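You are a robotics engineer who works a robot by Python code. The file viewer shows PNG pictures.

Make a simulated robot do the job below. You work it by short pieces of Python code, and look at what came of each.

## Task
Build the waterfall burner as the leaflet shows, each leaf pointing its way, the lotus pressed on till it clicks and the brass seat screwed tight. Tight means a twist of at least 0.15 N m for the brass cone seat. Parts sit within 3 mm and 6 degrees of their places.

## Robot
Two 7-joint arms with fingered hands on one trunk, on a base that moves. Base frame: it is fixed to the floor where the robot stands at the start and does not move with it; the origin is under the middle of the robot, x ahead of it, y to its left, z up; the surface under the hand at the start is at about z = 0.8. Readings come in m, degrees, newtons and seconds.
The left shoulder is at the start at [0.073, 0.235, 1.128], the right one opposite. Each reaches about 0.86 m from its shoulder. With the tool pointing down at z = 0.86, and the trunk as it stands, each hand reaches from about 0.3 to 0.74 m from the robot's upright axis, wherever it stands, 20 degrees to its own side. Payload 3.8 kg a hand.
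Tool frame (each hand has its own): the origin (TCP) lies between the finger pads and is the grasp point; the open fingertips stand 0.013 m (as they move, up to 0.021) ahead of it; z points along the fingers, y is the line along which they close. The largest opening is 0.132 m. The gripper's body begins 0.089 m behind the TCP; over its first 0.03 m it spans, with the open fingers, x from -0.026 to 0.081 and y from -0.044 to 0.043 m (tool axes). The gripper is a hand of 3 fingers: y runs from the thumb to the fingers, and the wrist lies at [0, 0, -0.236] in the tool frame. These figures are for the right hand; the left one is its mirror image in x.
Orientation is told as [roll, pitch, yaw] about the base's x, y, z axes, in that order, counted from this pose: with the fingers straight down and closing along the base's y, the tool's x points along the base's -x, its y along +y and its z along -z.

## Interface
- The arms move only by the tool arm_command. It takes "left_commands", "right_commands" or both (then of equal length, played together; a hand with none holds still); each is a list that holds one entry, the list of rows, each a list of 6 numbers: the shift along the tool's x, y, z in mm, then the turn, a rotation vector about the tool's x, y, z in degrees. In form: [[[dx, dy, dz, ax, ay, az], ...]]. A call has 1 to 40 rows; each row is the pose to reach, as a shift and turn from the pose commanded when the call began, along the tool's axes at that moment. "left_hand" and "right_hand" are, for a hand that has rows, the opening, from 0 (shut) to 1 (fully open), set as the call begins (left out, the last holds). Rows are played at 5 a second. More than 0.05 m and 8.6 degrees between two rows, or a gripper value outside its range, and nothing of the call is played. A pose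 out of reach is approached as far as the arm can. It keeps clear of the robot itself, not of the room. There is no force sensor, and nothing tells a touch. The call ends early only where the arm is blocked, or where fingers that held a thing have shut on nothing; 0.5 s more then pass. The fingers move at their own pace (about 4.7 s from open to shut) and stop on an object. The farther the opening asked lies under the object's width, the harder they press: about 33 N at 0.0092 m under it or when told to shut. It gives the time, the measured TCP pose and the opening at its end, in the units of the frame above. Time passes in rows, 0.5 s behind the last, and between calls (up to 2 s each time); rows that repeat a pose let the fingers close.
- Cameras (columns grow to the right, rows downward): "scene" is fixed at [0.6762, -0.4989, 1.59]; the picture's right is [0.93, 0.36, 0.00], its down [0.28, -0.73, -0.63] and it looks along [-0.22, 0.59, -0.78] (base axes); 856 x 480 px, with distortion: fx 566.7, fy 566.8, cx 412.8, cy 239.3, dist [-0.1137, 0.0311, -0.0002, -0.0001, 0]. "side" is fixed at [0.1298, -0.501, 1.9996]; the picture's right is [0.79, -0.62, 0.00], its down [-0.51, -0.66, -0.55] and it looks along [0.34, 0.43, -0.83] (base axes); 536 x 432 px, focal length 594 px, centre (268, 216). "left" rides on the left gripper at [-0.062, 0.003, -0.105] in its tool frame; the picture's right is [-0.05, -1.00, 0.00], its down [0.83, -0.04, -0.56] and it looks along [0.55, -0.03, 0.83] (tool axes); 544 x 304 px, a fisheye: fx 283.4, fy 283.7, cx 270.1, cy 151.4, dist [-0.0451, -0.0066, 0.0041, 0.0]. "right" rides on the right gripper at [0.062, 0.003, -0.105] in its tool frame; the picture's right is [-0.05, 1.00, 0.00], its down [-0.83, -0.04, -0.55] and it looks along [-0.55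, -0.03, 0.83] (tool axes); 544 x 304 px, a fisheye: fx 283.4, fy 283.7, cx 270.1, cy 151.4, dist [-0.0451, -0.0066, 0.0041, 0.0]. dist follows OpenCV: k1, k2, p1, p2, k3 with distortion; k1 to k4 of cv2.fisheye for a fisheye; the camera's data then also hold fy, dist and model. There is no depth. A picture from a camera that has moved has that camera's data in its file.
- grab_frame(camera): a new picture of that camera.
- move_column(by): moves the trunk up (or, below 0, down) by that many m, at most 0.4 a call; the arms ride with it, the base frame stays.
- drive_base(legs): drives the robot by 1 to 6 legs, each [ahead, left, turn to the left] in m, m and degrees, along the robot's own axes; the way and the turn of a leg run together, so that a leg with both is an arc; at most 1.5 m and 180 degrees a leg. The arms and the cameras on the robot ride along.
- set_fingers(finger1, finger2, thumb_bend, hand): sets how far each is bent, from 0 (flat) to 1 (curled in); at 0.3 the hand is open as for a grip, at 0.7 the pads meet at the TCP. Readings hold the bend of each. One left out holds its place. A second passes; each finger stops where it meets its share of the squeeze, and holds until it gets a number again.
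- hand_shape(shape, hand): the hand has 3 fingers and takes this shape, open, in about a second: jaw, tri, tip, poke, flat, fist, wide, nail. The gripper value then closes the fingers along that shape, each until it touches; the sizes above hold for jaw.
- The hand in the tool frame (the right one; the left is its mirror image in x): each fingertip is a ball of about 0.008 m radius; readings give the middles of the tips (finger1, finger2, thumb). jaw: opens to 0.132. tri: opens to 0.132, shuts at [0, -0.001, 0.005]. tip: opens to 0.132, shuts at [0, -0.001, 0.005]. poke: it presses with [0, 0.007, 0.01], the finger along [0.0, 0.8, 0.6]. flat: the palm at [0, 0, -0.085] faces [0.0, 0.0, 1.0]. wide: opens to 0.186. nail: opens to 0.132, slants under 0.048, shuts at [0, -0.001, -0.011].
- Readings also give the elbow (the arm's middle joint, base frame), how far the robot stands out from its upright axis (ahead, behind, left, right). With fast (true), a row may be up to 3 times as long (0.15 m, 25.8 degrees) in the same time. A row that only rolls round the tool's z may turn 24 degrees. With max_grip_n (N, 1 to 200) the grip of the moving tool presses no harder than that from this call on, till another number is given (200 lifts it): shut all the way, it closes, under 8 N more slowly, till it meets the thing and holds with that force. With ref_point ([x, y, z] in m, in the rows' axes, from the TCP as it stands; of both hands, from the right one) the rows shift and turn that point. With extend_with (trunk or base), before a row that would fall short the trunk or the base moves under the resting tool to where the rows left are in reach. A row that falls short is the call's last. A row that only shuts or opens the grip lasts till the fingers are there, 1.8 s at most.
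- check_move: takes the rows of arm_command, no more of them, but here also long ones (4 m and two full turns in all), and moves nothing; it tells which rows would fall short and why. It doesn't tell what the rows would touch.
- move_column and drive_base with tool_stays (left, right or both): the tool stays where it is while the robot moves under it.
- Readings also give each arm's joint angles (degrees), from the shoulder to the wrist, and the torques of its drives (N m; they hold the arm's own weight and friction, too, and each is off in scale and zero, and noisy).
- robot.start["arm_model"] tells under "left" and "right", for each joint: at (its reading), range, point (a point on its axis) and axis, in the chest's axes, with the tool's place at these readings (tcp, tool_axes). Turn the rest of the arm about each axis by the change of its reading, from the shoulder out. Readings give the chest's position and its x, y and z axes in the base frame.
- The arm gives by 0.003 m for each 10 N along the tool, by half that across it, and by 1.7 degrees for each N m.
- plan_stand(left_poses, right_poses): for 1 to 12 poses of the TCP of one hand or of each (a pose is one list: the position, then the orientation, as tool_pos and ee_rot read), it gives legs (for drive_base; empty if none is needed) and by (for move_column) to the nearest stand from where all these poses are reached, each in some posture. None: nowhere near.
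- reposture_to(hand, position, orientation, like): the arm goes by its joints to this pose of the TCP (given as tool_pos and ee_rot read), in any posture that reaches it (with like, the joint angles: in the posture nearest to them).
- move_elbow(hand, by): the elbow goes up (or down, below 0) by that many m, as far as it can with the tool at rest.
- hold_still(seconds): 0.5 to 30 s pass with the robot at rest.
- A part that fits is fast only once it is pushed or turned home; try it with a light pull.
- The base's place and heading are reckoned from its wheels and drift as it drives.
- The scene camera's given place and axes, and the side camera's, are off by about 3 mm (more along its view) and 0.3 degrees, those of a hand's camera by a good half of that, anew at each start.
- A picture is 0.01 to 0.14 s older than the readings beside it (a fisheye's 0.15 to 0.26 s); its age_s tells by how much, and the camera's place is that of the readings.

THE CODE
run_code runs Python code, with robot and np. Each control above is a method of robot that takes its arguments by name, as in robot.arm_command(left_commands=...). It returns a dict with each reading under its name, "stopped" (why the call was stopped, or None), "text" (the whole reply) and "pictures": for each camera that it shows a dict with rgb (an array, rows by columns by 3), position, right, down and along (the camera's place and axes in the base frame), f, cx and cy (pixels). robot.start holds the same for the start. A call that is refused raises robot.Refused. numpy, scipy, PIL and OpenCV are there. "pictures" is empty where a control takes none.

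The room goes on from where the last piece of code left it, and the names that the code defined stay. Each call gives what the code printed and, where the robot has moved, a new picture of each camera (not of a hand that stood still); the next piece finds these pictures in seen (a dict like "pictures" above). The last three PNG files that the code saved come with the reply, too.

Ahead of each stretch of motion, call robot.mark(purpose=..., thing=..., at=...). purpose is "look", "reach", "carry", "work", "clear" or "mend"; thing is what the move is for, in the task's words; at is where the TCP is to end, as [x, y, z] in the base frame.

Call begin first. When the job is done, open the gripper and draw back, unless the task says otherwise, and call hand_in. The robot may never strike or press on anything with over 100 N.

Request:
begin()

```text
The code runs in /workdir/runs/start0.
time: 0.0
left_tool_pos: [0.5076, 0.2955, 1.0369]
left_ee_rot: [0.0, 0.0, 0.1]
left_width: 0.132
left_shape: jaw
left_bend: [0.3, 0.3, 0.3]
left_fingertips: [[-0.0118, 0.0739, 0.0053], [0.0118, 0.0742, 0.0052], [0.0002, -0.0751, 0.0038]]
left_joint angles: [103.7, 77.4, -58.5, 95.1, -78.5, 105.0, -45.6]
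left_joint torques: [10.48, 5.85, 4.92, -1.57, 0.02, -0.17, -0.02]
left_elbow: [0.2821, 0.4723, 1.1894]
right_tool_pos: [0.4937, -0.1126, 1.0877]
right_ee_rot: [0.0, 0.0, 0.0]
right_width: 0.1316
right_shape: jaw
right_bend: [0.3, 0.3, 0.3]
right_fingertips: [[0.0111, 0.0745, 0.0042], [-0.0115, 0.0737, 0.0051], [-0.0006, -0.0752, 0.0044]]
right_joint angles: [112.4, 50.8, -51.1, 90.1, 99.9, -115.2, -21.6]
right_joint torques: [15.66, 2.94, 5.6, -0.61, 0.16, 0.09, -0.08]
right_elbow: [0.3697, -0.3493, 1.193]
trunk travel left (down, up): [-0.417, 0.064]
robot x, y, heading: [-0.0003, 0.0009, 0.4]
stands out: [0.595, 0.28, 0.542, 0.425]
chest position: [0.026, -0.0001, 1.1208]
chest axes: [[0.9318, 0.0, -0.3629], [0.0, 1.0, 0.0], [0.3629, 0.0, 0.9318]]
at 0 s; pictures: scene, right, left, side
```

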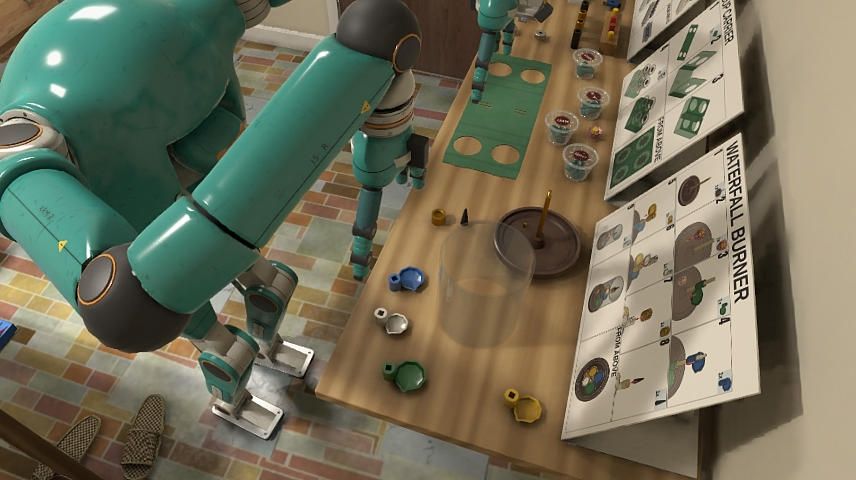

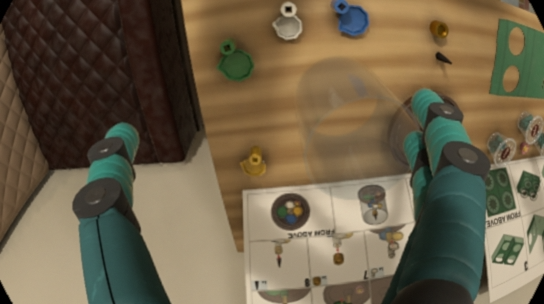

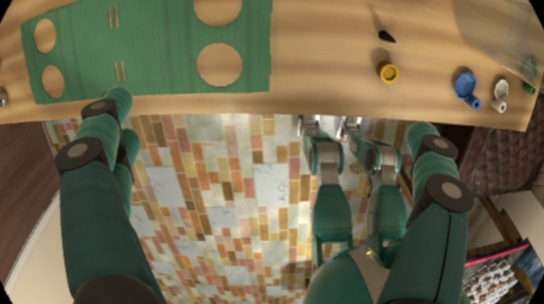

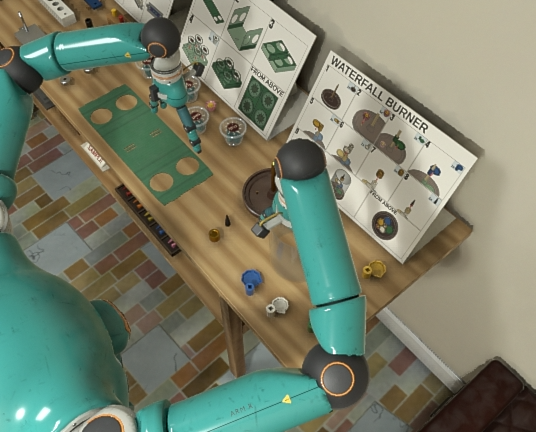

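```python
import cv2, os
from PIL import Image
print(os.getcwd())
S=robot.start
print(S.keys())
print(S['text'])
P0=S['pictures']
for k,v in P0.items():
    print(k,{a:(b if a!='rgb' else b.shape) for a,b in v.items()})
    Image.fromarray(v['rgb']).save(f'start_{k}.png')
def crop(pic,x0,y0,x1,y1,s,name,rot=0):
    im=pic['rgb'] if isinstance(pic,dict) else pic
    c=cv2.resize(im[y0:y1,x0:x1],None,fx=s,fy=s,interpolation=cv2.INTER_CUBIC)
    c=np.rot90(c,rot)
    Image.fromarray(np.ascontiguousarray(c)).save(name)
crop(P0['scene'],550,120,780,450,4,'a.png',1)
crop(P0['side'],280,40,490,270,5,'b.png')
crop(P0['scene'],360,170,600,440,4,'c.png')
print(S['arm_model'])
```

```text
/workdir/runs/start0
dict_keys(['stopped', 'text', 'time', 'left_tool_pos', 'left_ee_rot', 'left_width', 'left_shape', 'left_bend', 'left_fingertips', 'left_joint angles', 'left_joint torques', 'left_elbow', 'right_tool_pos', 'right_ee_rot', 'right_width', 'right_shape', 'right_bend', 'right_fingertips', 'right_joint angles', 'right_joint torques', 'right_elbow', 'trunk travel left (down, up)', 'robot x, y, heading', 'stands out', 'chest position', 'chest axes', 'pictures', 'arm_model'])
time: 0.0
left_tool_pos: [0.5076, 0.2955, 1.0369]
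left_ee_rot: [0.0, 0.0, 0.1]
left_width: 0.132
left_shape: jaw
left_bend: [0.3, 0.3, 0.3]
left_fingertips: [[-0.0118, 0.0739, 0.0053], [0.0118, 0.0742, 0.0052], [0.0002, -0.0751, 0.0038]]
left_joint angles: [103.7, 77.4, -58.5, 95.1, -78.5, 105.0, -45.6]
left_joint torques: [10.48, 5.85, 4.92, -1.57, 0.02, -0.17, -0.02]
left_elbow: [0.2821, 0.4723, 1.1894]
right_tool_pos: [0.4937, -0.1126, 1.0877]
right_ee_rot: [0.0, 0.0, 0.0]
right_width: 0.1316
right_shape: jaw
right_bend: [0.3, 0.3, 0.3]
right_fingertips: [[0.0111, 0.0745, 0.0042], [-0.0115, 0.0737, 0.0051], [-0.0006, -0.0752, 0.0044]]
right_joint angles: [112.4, 50.8, -51.1, 90.1, 99.9, -115.2, -21.6]
right_joint torques: [15.66, 2.94, 5.6, -0.61, 0.16, 0.09, -0.08]
right_elbow: [0.3697, -0.3493, 1.193]
trunk travel left (down, up): [-0.417, 0.064]
robot x, y, heading: [-0.0003, 0.0009, 0.4]
stands out: [0.595, 0.28, 0.542, 0.425]
chest position: [0.026, -0.0001, 1.1208]
chest axes: [[0.9318, 0.0, -0.3629], [0.0, 1.0, 0.0], [0.3629, 0.0, 0.9318]]
scene {'position': array([ 0.6762, -0.4989,  1.59  ]), 'right': array([0.934 , 0.3573, 0.    ]), 'down': array([ 0.2785, -0.7279, -0.6266]), 'along': array([-0.2239,  0.5853, -0.7793]), 'f': 566.7, 'cx': 412.8, 'cy': 239.3, 'fy': 566.8, 'dist': array([-1.137e-01,  3.110e-02, -2.000e-04, -1.000e-04,  0.000e+00]), 'model': 'radial', 'age_s': 0.037, 'rgb': (480, 856, 3)}
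right {'position': array([ 0.4329, -0.1092,  1.1922]), 'right': array([5.410e-02, 9.986e-01, 9.000e-04]), 'down': array([ 0.8306, -0.0456,  0.555 ]), 'along': array([ 0.5543, -0.0292, -0.8319]), 'f': 283.4, 'cx': 270.1, 'cy': 151.4, 'fy': 283.7, 'dist': array([-0.0451, -0.0066,  0.0041,  0.    ]), 'model': 'fisheye', 'age_s': 0.198, 'rgb': (304, 544, 3)}
left {'position': array([0.57  , 0.298 , 1.1429]), 'right': array([ 5.280e-02, -9.986e-01, -6.000e-04]), 'down': array([-0.8304, -0.0443,  0.5554]), 'along': array([-0.5547, -0.0287, -0.8316]), 'f': 283.4, 'cx': 270.1, 'cy': 151.4, 'fy': 283.7, 'dist': array([-0.0451, -0.0066,  0.0041,  0.    ]), 'model': 'fisheye', 'age_s': 0.244, 'rgb': (304, 544, 3)}
side {'position': array([ 0.1298, -0.501 ,  1.9996]), 'right': array([ 0.7874, -0.6164,  0.    ]), 'down': array([-0.5143, -0.657 , -0.5512]), 'along': array([ 0.3398,  0.434 , -0.8344]), 'f': 593.5, 'cx': 268.0, 'cy': 216.0, 'age_s': 0.032, 'rgb': (432, 536, 3)}
{'left': {'at': [103.71, 77.39, -58.49, 95.08, -78.51, 105.03, -45.64], 'range': [[-66.0, 170.0], [-23.0, 147.0], [-147.0, 147.0], [2.0, 144.0], [-164.0, 164.0], [-115.0, 115.0], [-172.0, 172.0]], 'point': [[0.02, 0.1739, 0.0], [0.0398, 0.2355, 0.0241], [0.0865, 0.3123, 0.0598], [0.2131, 0.4736, 0.1587], [0.2812, 0.4311, 0.2178], [0.3925, 0.2946, 0.3175], [0.4124, 0.2946, 0.2663]], 'axis': [[0.0, -0.9553, -0.2955], [-0.237, -0.2871, 0.9281], [-0.4828, -0.7942, -0.369], [0.6426, -0.0351, -0.7654], [-0.5498, 0.6746, -0.4926], [0.6509, 0.7156, 0.2534], [-0.3629, 0.0002, 0.9318]], 'slides': [False, False, False, False, False, False, False], 'tcp': [0.4783, 0.2946, 0.0973], 'tool_axes': [[-0.9318, -0.0009, -0.3629], [-0.0008, 1.0, -0.0005], [0.3629, -0.0002, -0.9318]]}, 'right': {'at': [112.35, 50.76, -51.13, 90.13, 99.94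, -115.17, -21.62], 'range': [[-66.0, 170.0], [-23.0, 147.0], [-147.0, 147.0], [2.0, 144.0], [-164.0, 164.0], [-115.0, 115.0], [-172.0, 172.0]], 'point': [[0.02, -0.1739, 0.0], [0.0389, -0.2346, 0.0269], [0.1134, -0.2766, 0.072], [0.292, -0.3499, 0.1925], [0.3299, -0.2826, 0.2557], [0.3618, -0.1125, 0.3606], [0.3817, -0.1125, 0.3093]], 'axis': [[0.0, -0.9553, 0.2955], [0.3803, -0.2733, -0.8836], [0.7706, -0.4346, 0.4661], [-0.617, -0.3258, 0.7163], [0.1577, 0.8407, 0.5181], [0.866, -0.3699, 0.3366], [0.3625, 0.0006, -0.932]], 'slides': [False, False, False, False, False, False, False], 'tcp': [0.4474, -0.1124, 0.1403], 'tool_axes': [[-0.932, 0.0015, -0.3625], [0.0012, 1.0, 0.0011], [0.3625, 0.0006, -0.932]]}}
at 0 s; pictures: a.png, b.png, c.png
```

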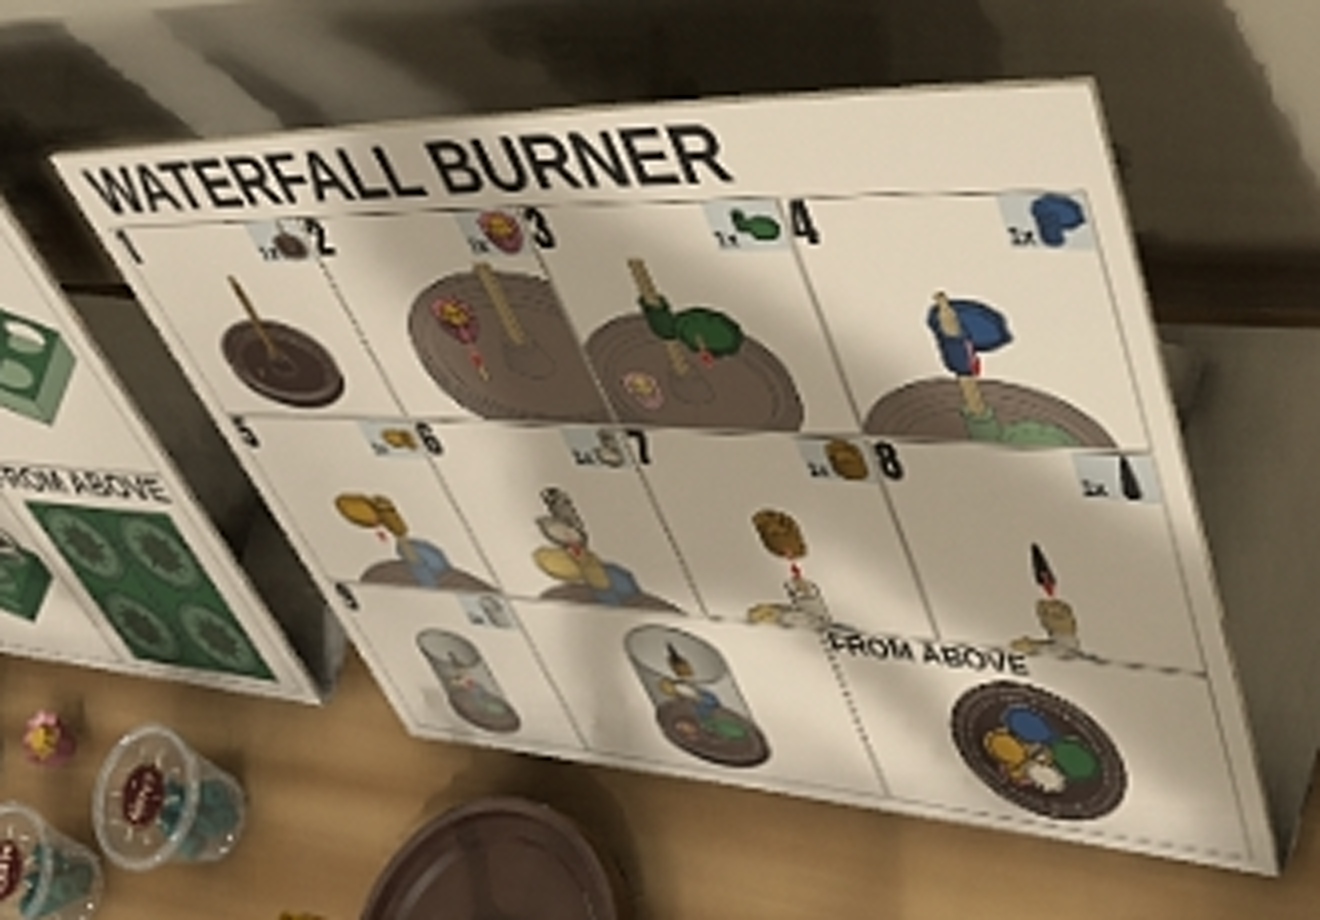

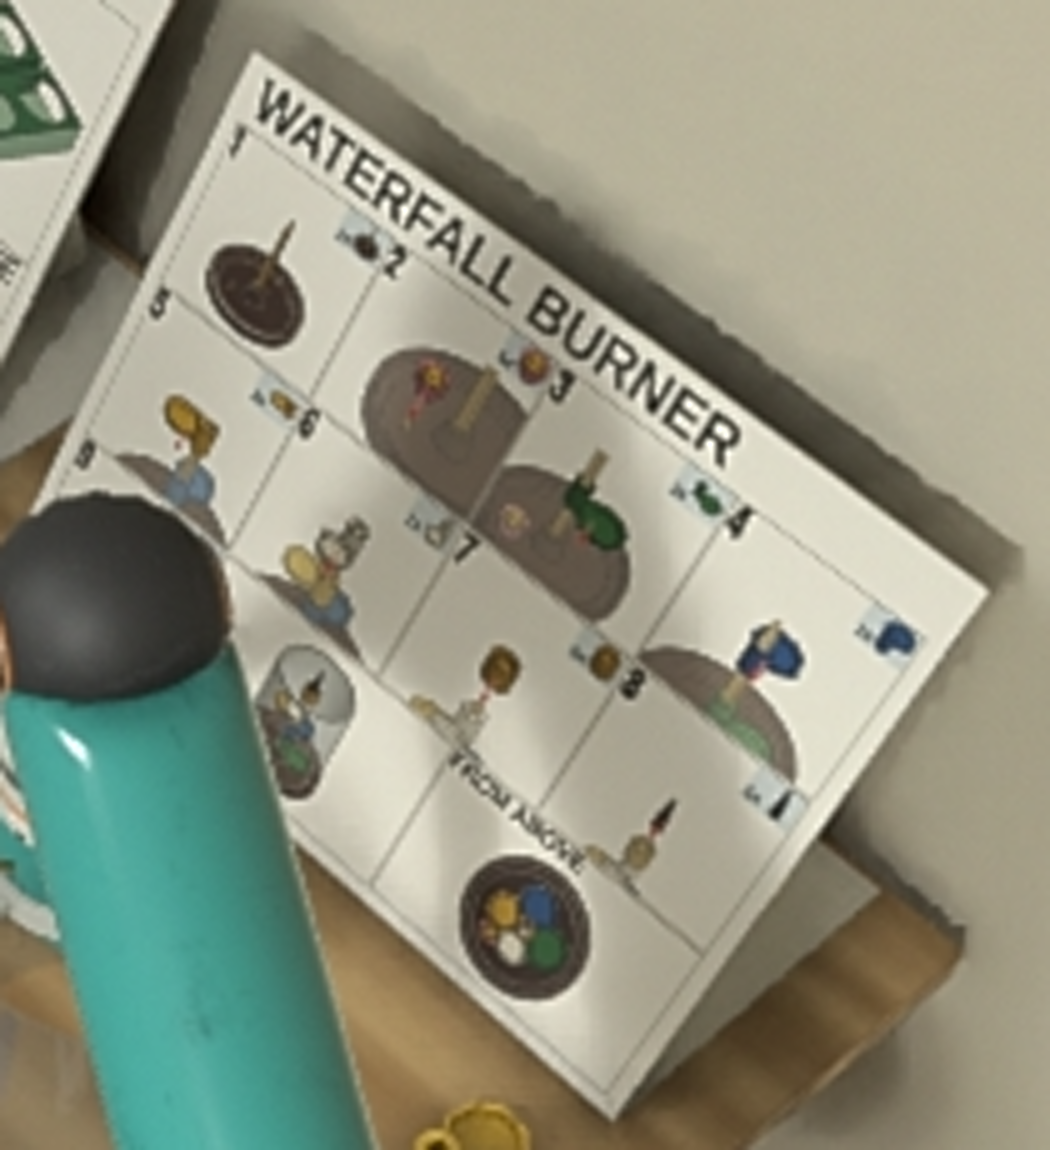

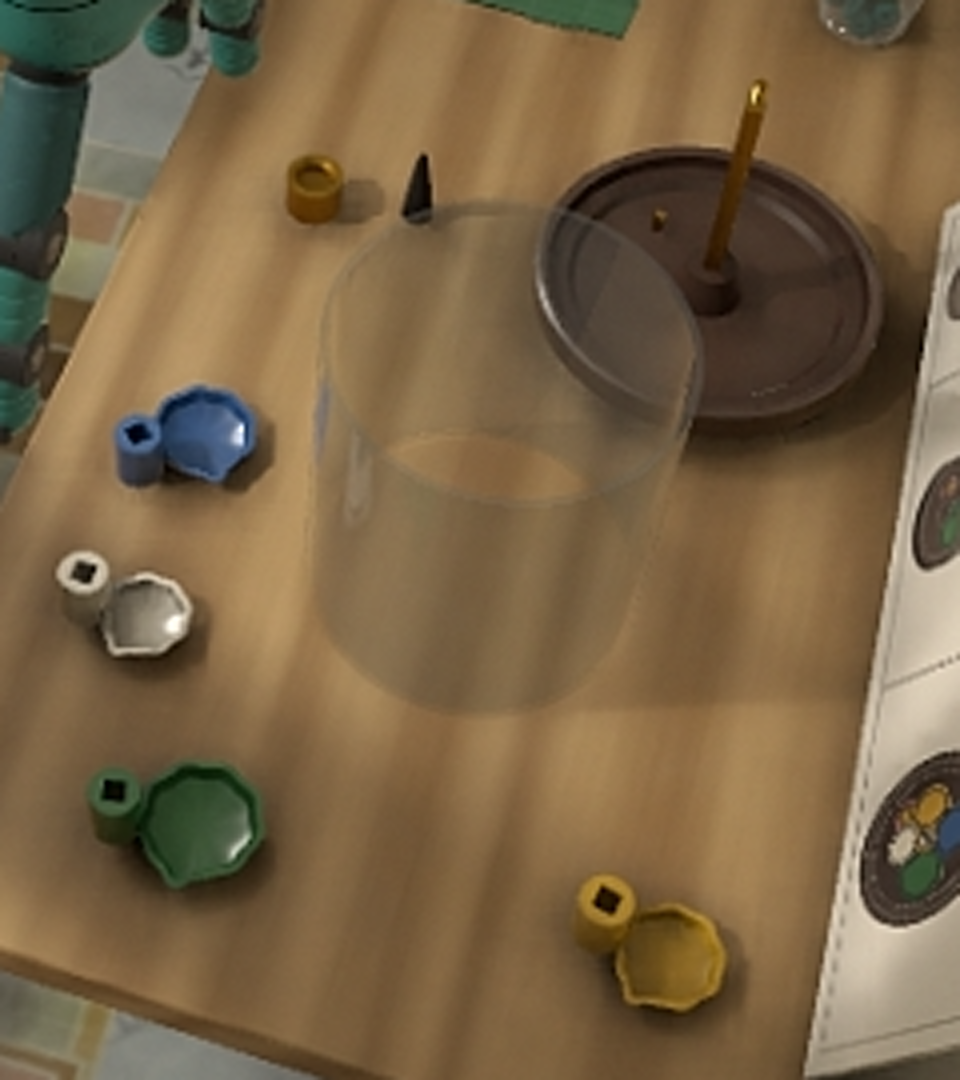

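```python
from scipy.spatial.transform import Rotation as Rot
from scipy.optimize import least_squares
def Kof(p): return np.array([[p['f'],0,p['cx']],[0,p.get('fy',p['f']),p['cy']],[0,0,1.]])
def Rc(p):
    R=np.array([p['right'],p['down'],p['along']],float)
    u,s,vt=np.linalg.svd(R); return u@vt
def ray(p,uv):
    uv=np.array(uv,float).reshape(-1,1,2); K=Kof(p)
    if p.get('model')=='fisheye': n=cv2.fisheye.undistortPoints(uv,K,np.array(p['dist'],float))
    elif p.get('model')=='radial': n=cv2.undistortPointsIter(uv,K,np.array(p['dist'],float),None,None,(3,50,1e-10))
    else: n=cv2.undistortPoints(uv,K,None)
    n=n.reshape(-1,2); d=np.c_[n,np.ones(len(n))]@Rc(p)
    d/=np.linalg.norm(d,axis=1)[:,None]
    return d if len(d)>1 else d[0]
def proj(p,X):
    X=np.array(X,float); one=X.ndim==1
    c=(X.reshape(-1,3)-p['position'])@Rc(p).T
    fx=p['f'];fy=p.get('fy',fx)
    if p.get('model')=='fisheye':
        r=np.hypot(c[:,0],c[:,1])+1e-12; th=np.arctan2(r,c[:,2]); k=p['dist']
        td=th*(1+k[0]*th**2+k[1]*th**4+k[2]*th**6+k[3]*th**8)
        x=c[:,0]/r*td;y=c[:,1]/r*td
    else:
        x=c[:,0]/c[:,2];y=c[:,1]/c[:,2]
        if p.get('model')=='radial':
            k1,k2,p1,p2,k3=p['dist'];r2=x*x+y*y;s=1+k1*r2+k2*r2**2+k3*r2**3
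            x,y=x*s+2*p1*x*y+p2*(r2+2*x*x),y*s+p1*(r2+2*y*y)+2*p2*x*y
    o=np.c_[fx*x+p['cx'],fy*y+p['cy']]
    return o[0] if one else o
def onz(p,uv,z):
    d=ray(p,uv); o=np.array(p['position'])
    if d.ndim==1: return o+d*(z-o[2])/d[2]
    return o+d*((z-o[2])/d[:,2])[:,None]
def tri(*obs):
    A=np.zeros((3,3));b=np.zeros(3)
    for p,uv in obs:
        d=ray(p,uv);M=np.eye(3)-np.outer(d,d);A+=M;b+=M@p['position']
    X=np.linalg.solve(A,b)
    return X,[np.round(proj(p,X)-uv,1) for p,uv in obs]
np.set_printoptions(precision=4,suppress=True,linewidth=150)
def zoom(p,cx,cy,w,h,s,name=None,pts=None,grid=10,gain=1.0):
    im=p['rgb'] if isinstance(p,dict) else p
    x0=int(cx-w/2);y0=int(cy-h/2)
    M=np.array([[s,0,-(x0-0.5)*s-0.5],[0,s,-(y0-0.5)*s-0.5]])
    c=cv2.warpAffine(im.astype(np.float32),M,(w*s,h*s),flags=cv2.INTER_CUBIC)
    c=np.clip(c*gain,0,255).astype(np.uint8)
    f=lambda u,v:(int(round((u-x0+0.5)*s-0.5)),int(round((v-y0+0.5)*s-0.5)))
    if grid:
        for u in range((x0//grid+1)*grid,x0+w,grid):
            a=f(u,y0);cv2.line(c,(a[0],0),(a[0],8),(0,255,255),1);cv2.putText(c,str(u),(a[0]-12,20),0,0.4,(0,255,255),1)
        for v in range((y0//grid+1)*grid,y0+h,grid):
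            a=f(x0,v);cv2.line(c,(0,a[1]),(8,a[1]),(0,255,255),1);cv2.putText(c,str(v),(10,a[1]+4),0,0.4,(0,255,255),1)
    if pts is not None:
        for q in np.array(pts).reshape(-1,2):
            if np.all(np.abs(q)<5000): cv2.circle(c,f(*q),1,(255,0,0),-1)
    if name: Image.fromarray(c).save(name)
    return c
g=[robot.grab_frame(camera='scene') for i in range(3)]
print(g[0]['text'])
a=[x['pictures']['scene']['rgb'].astype(float) for x in g]
print(np.std(a[0]-a[1]),np.std(a[1]-a[2]),np.std(a[0]-P0['scene']['rgb']))
```

```text
taken
1.0825794809501774 1.080987178635515 1.0835831784744165
at 0 s; pictures: none, as the robot has not moved
```

```python
def grab(cam,n=4):
    g=[robot.grab_frame(camera=cam)['pictures'][cam] for i in range(n)]
    p=dict(g[-1]);p['rgb']=np.clip(np.mean([x['rgb'].astype(float) for x in g],0)+0.5,0,255).astype(np.uint8);return p
A0={c:grab(c,5) for c in ['scene','side','left','right']}
sc,sd,lf,rt=[A0[c] for c in ['scene','side','left','right']]
# leaflet corners
for n,a,b in [('TL',(741,133),(330.5,50)),('TR',(760.5,393),(477.5,158.5)),('BR',(561,439),(402.5,263.5))]:
    print(n,tri((sc,a),(sd,b)))
TL=tri((sc,(741,133)),(sd,(330.5,50)))[0];TR=tri((sc,(760.5,393)),(sd,(477.5,158.5)))[0];BR=tri((sc,(561,439)),(sd,(402.5,263.5)))[0]
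def rect(p,O,U,V,W,H):
    u,v=np.meshgrid(np.arange(W)/W,np.arange(H)/H)
    X=O+u.reshape(-1,1)*U+v.reshape(-1,1)*V
    q=proj(p,X).astype(np.float32)
    return cv2.remap(p['rgb'],q[:,0].reshape(H,W),q[:,1].reshape(H,W),cv2.INTER_CUBIC)
U=TR-TL;V=BR-TR;print(np.linalg.norm(U),np.linalg.norm(V))
W=1500;H=int(W*np.linalg.norm(V)/np.linalg.norm(U))
for n,p in [('a',sc),('b',sd),('c',rt)]:
    Image.fromarray(rect(p,TL,U,V,W,H)).save(n+'.png')
```

```text
TL (array([0.9057, 0.2565, 1.0657]), [array([ 1. , -0.7]), array([-0.2,  0.7])])
TR (array([ 0.9263, -0.1669,  1.0675]), [array([ 0.2, -0.2]), array([-0. ,  0.1])])
BR (array([ 0.7738, -0.175 ,  0.8133]), [array([ 0.2, -0.3]), array([0.1, 0.2])])
0.42388331210753377 0.296532104247924
at 0 s; pictures: a.png, b.png, c.png
```

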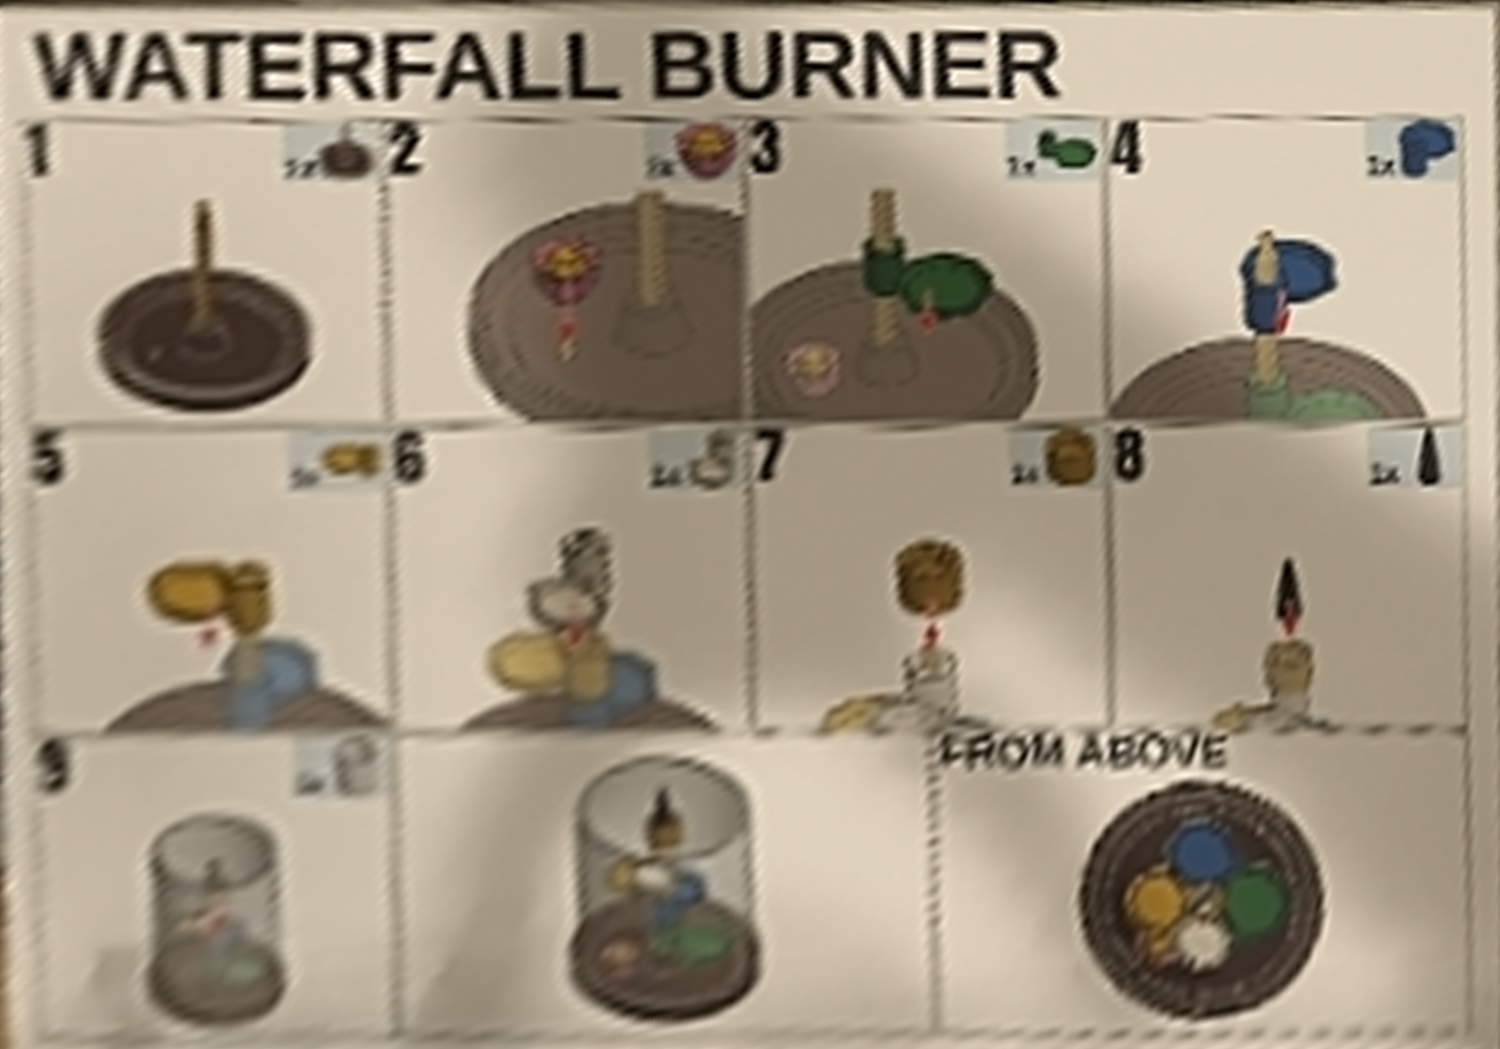

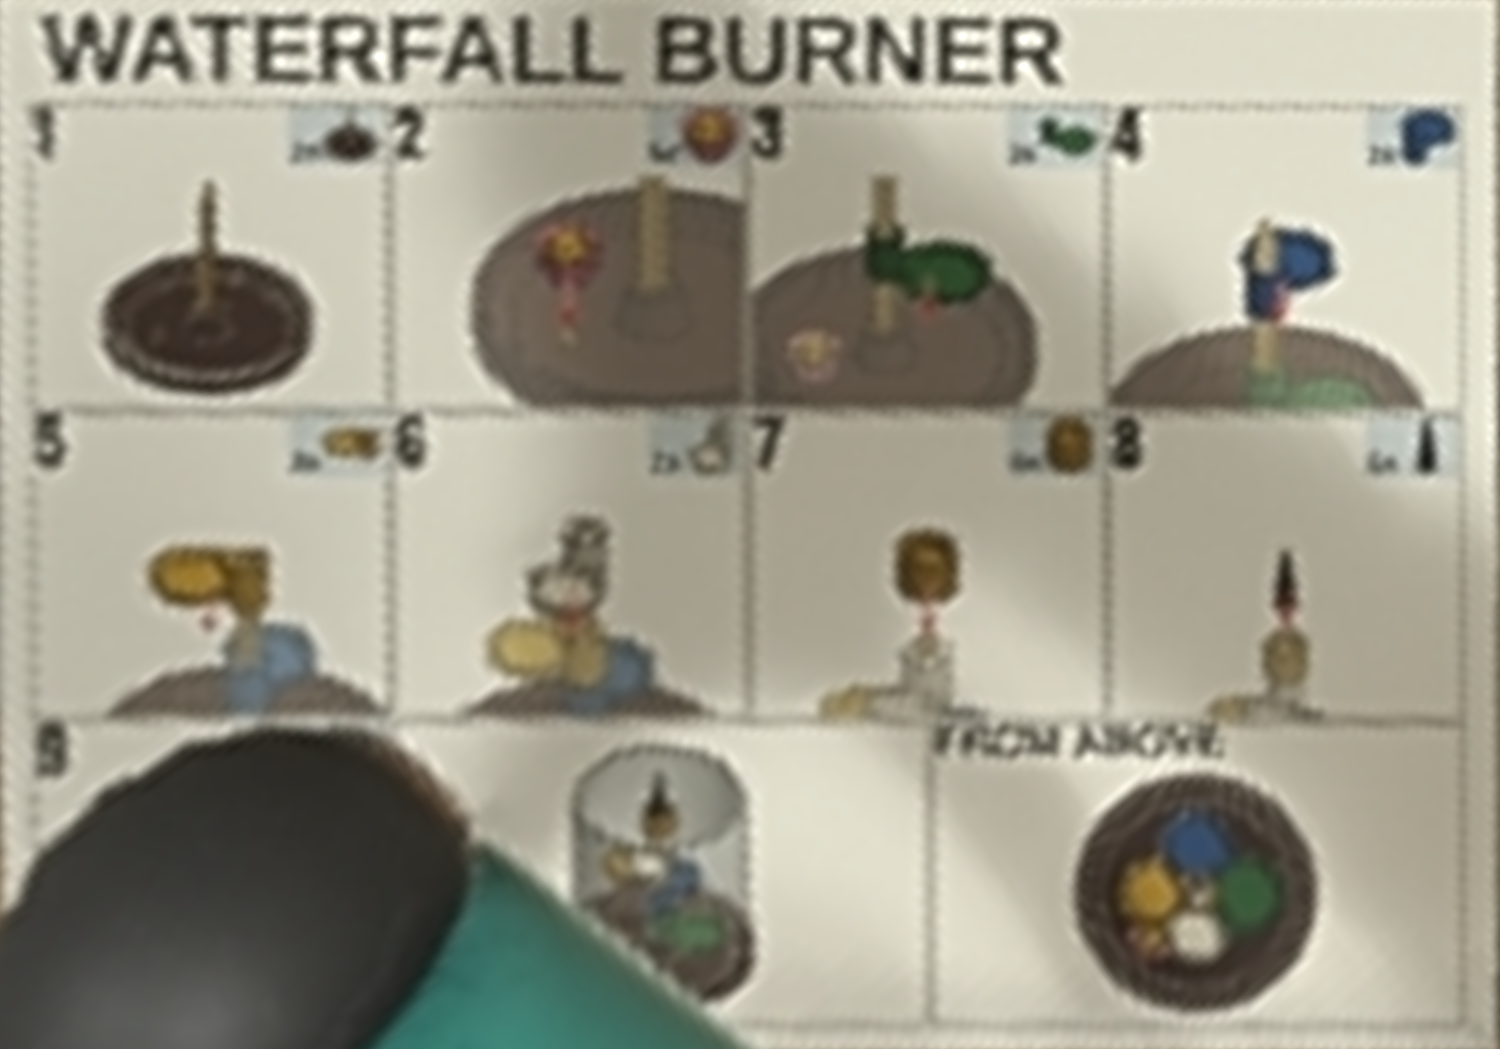

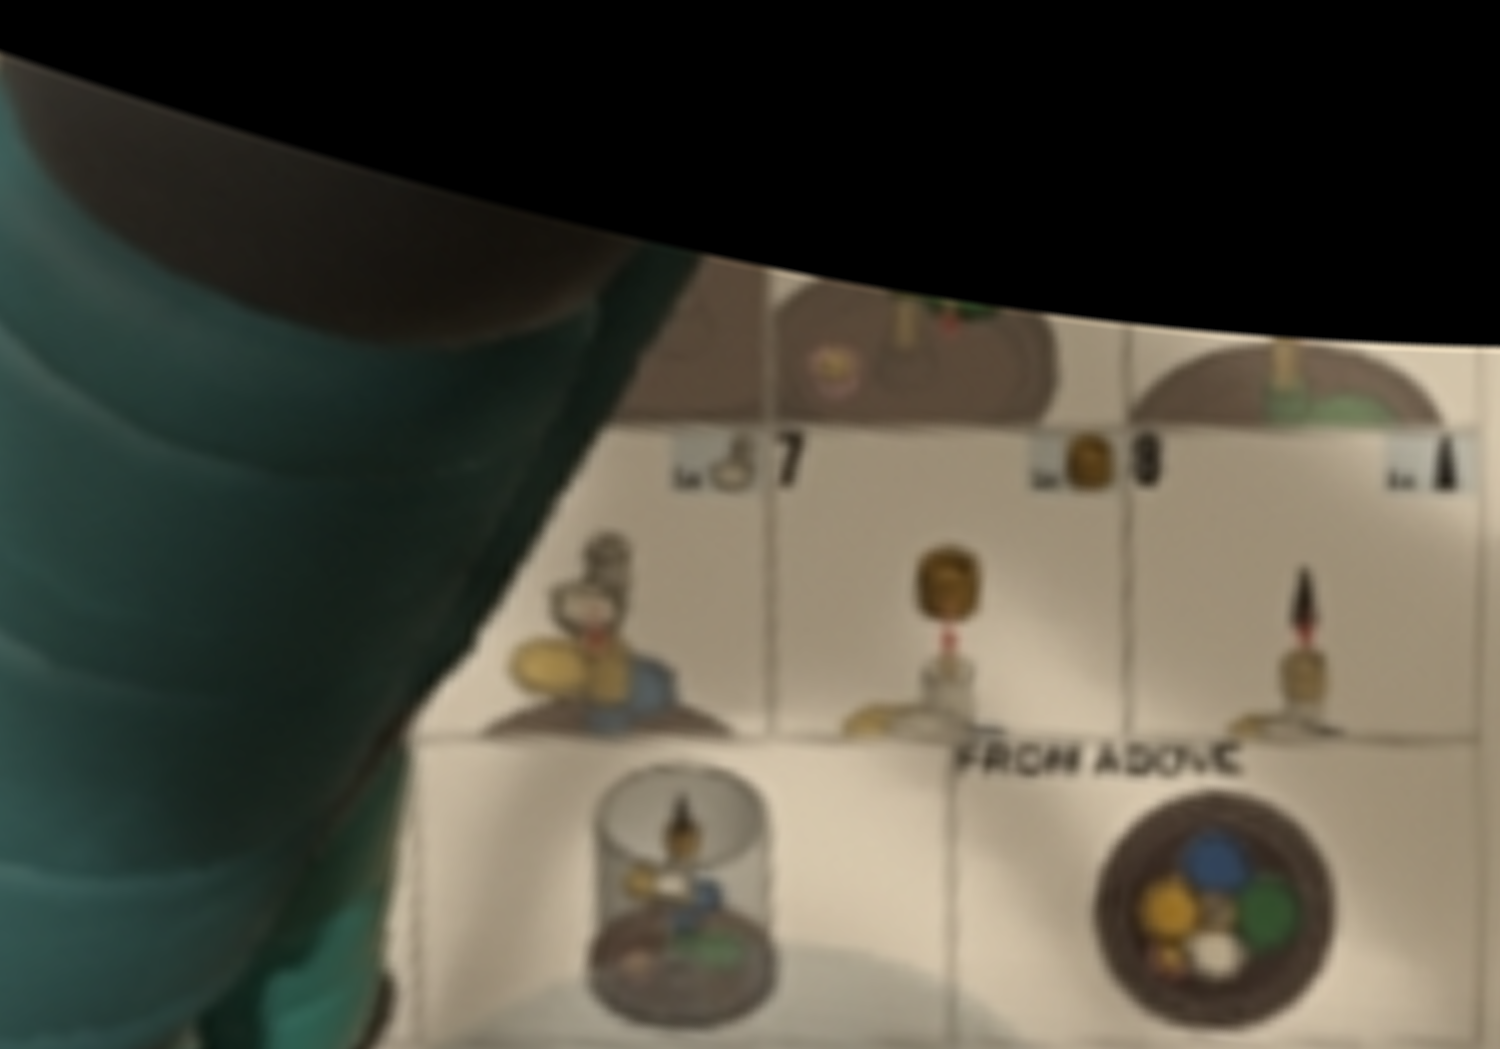

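```python
zoom(sc,538,235,110,110,9,'a.png')
a=zoom(sc,597,130,40,40,12);b=zoom(sd,211,105,40,40,12);c=zoom(sd,265,190,60,80,6)
Image.fromarray(np.hstack([a,b,c])).save('b.png')
zoom(rt,450,100,180,180,6,'c.png',grid=20)
```

```text
at 0 s; pictures: a.png, b.png, c.png
```

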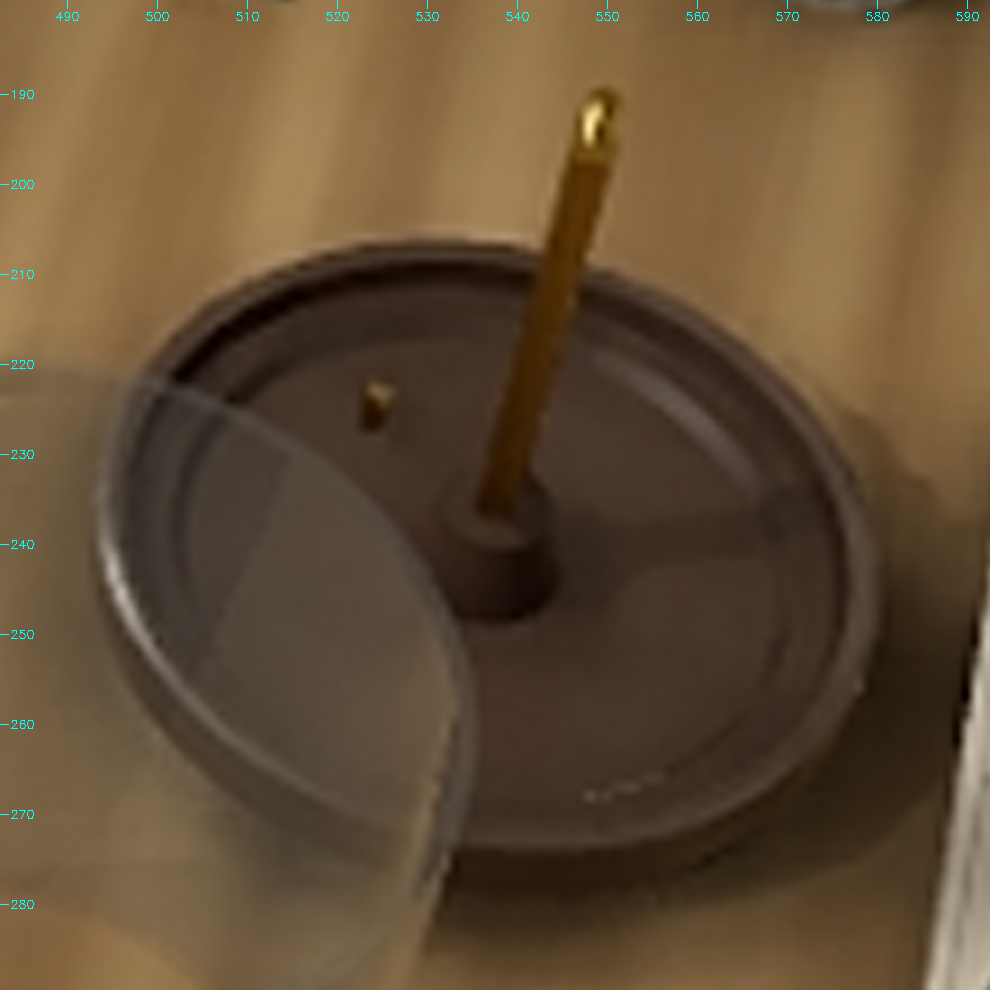

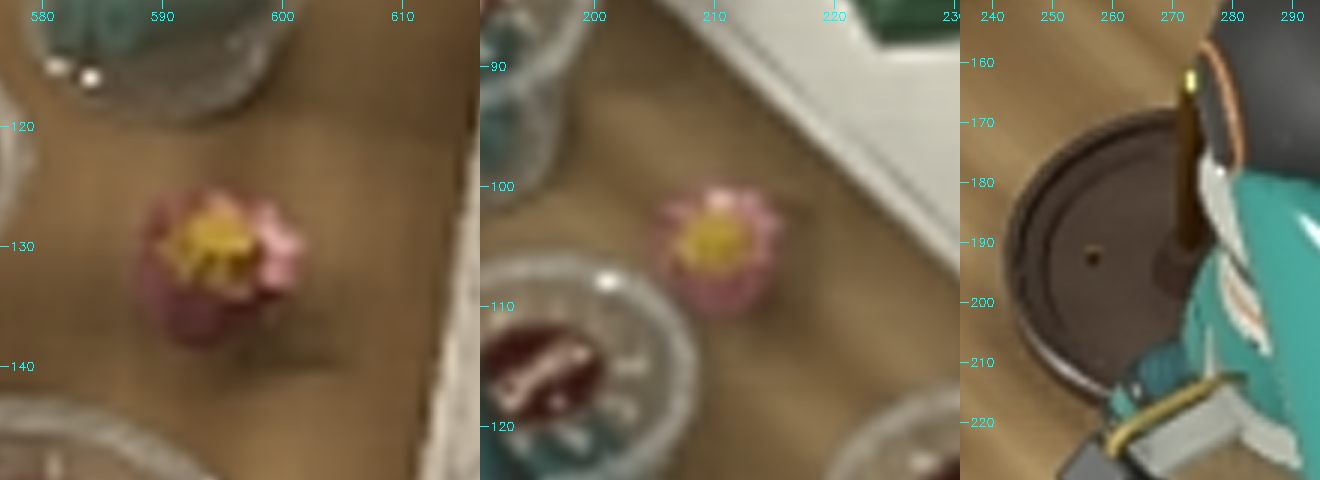

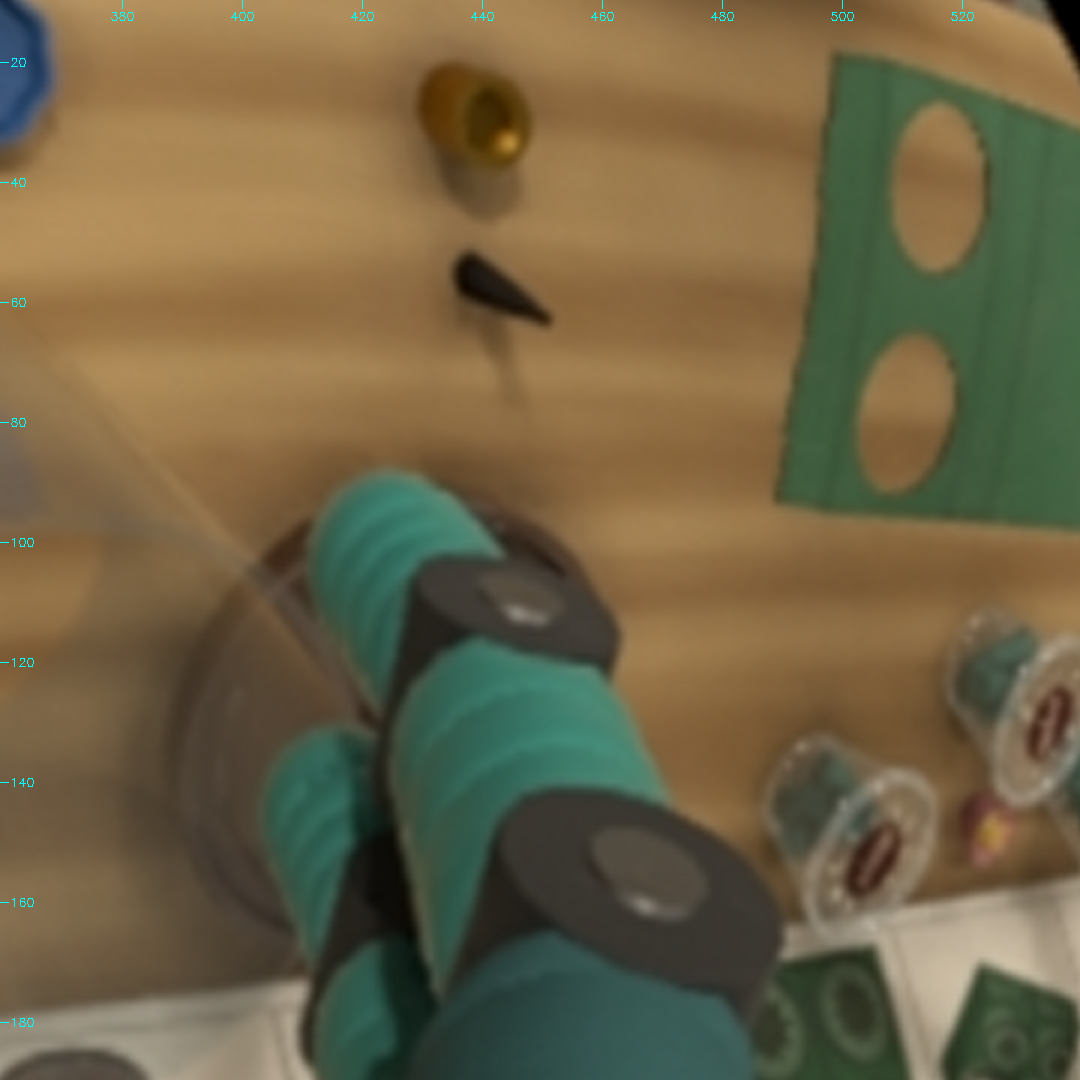

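```python
def multi(X,cams,w=40,s=9,name=None,pts=None,gain=1.2):
    o=[]
    for p in cams:
        q=proj(p,X);o.append(zoom(p,q[0],q[1],w,w,s,pts=None if pts is None else proj(p,pts),gain=gain))
    o=np.hstack(o)
    if name: Image.fromarray(o).save(name)
    return o
ini={'green':(404,375),'white':(391,320),'blue':(406,279),'yellow':(522,405),'seat':(438,217),'cone':(465,218)}
X0={k:onz(sc,v,0.815) for k,v in ini.items()}
print(X0)
C4=[sc,sd,rt,lf]
Image.fromarray(np.vstack([multi(X0[k],C4,56,7) for k in ['green','white']])).save('a.png')
Image.fromarray(np.vstack([multi(X0[k],C4,56,7) for k in ['blue','yellow']])).save('b.png')
Image.fromarray(np.vstack([multi(X0[k],C4,36,11) for k in ['seat','cone']])).save('c.png')
```

```text
{'green': array([ 0.5334, -0.1622,  0.815 ]), 'white': array([ 0.4798, -0.0818,  0.815 ]), 'blue': array([0.4732, 0.    , 0.815 ]), 'yellow': array([ 0.7093, -0.1462,  0.815 ]), 'seat': array([0.4777, 0.1479, 0.815 ]), 'cone': array([0.5242, 0.1631, 0.815 ])}
at 0 s; pictures: a.png, b.png, c.png
```

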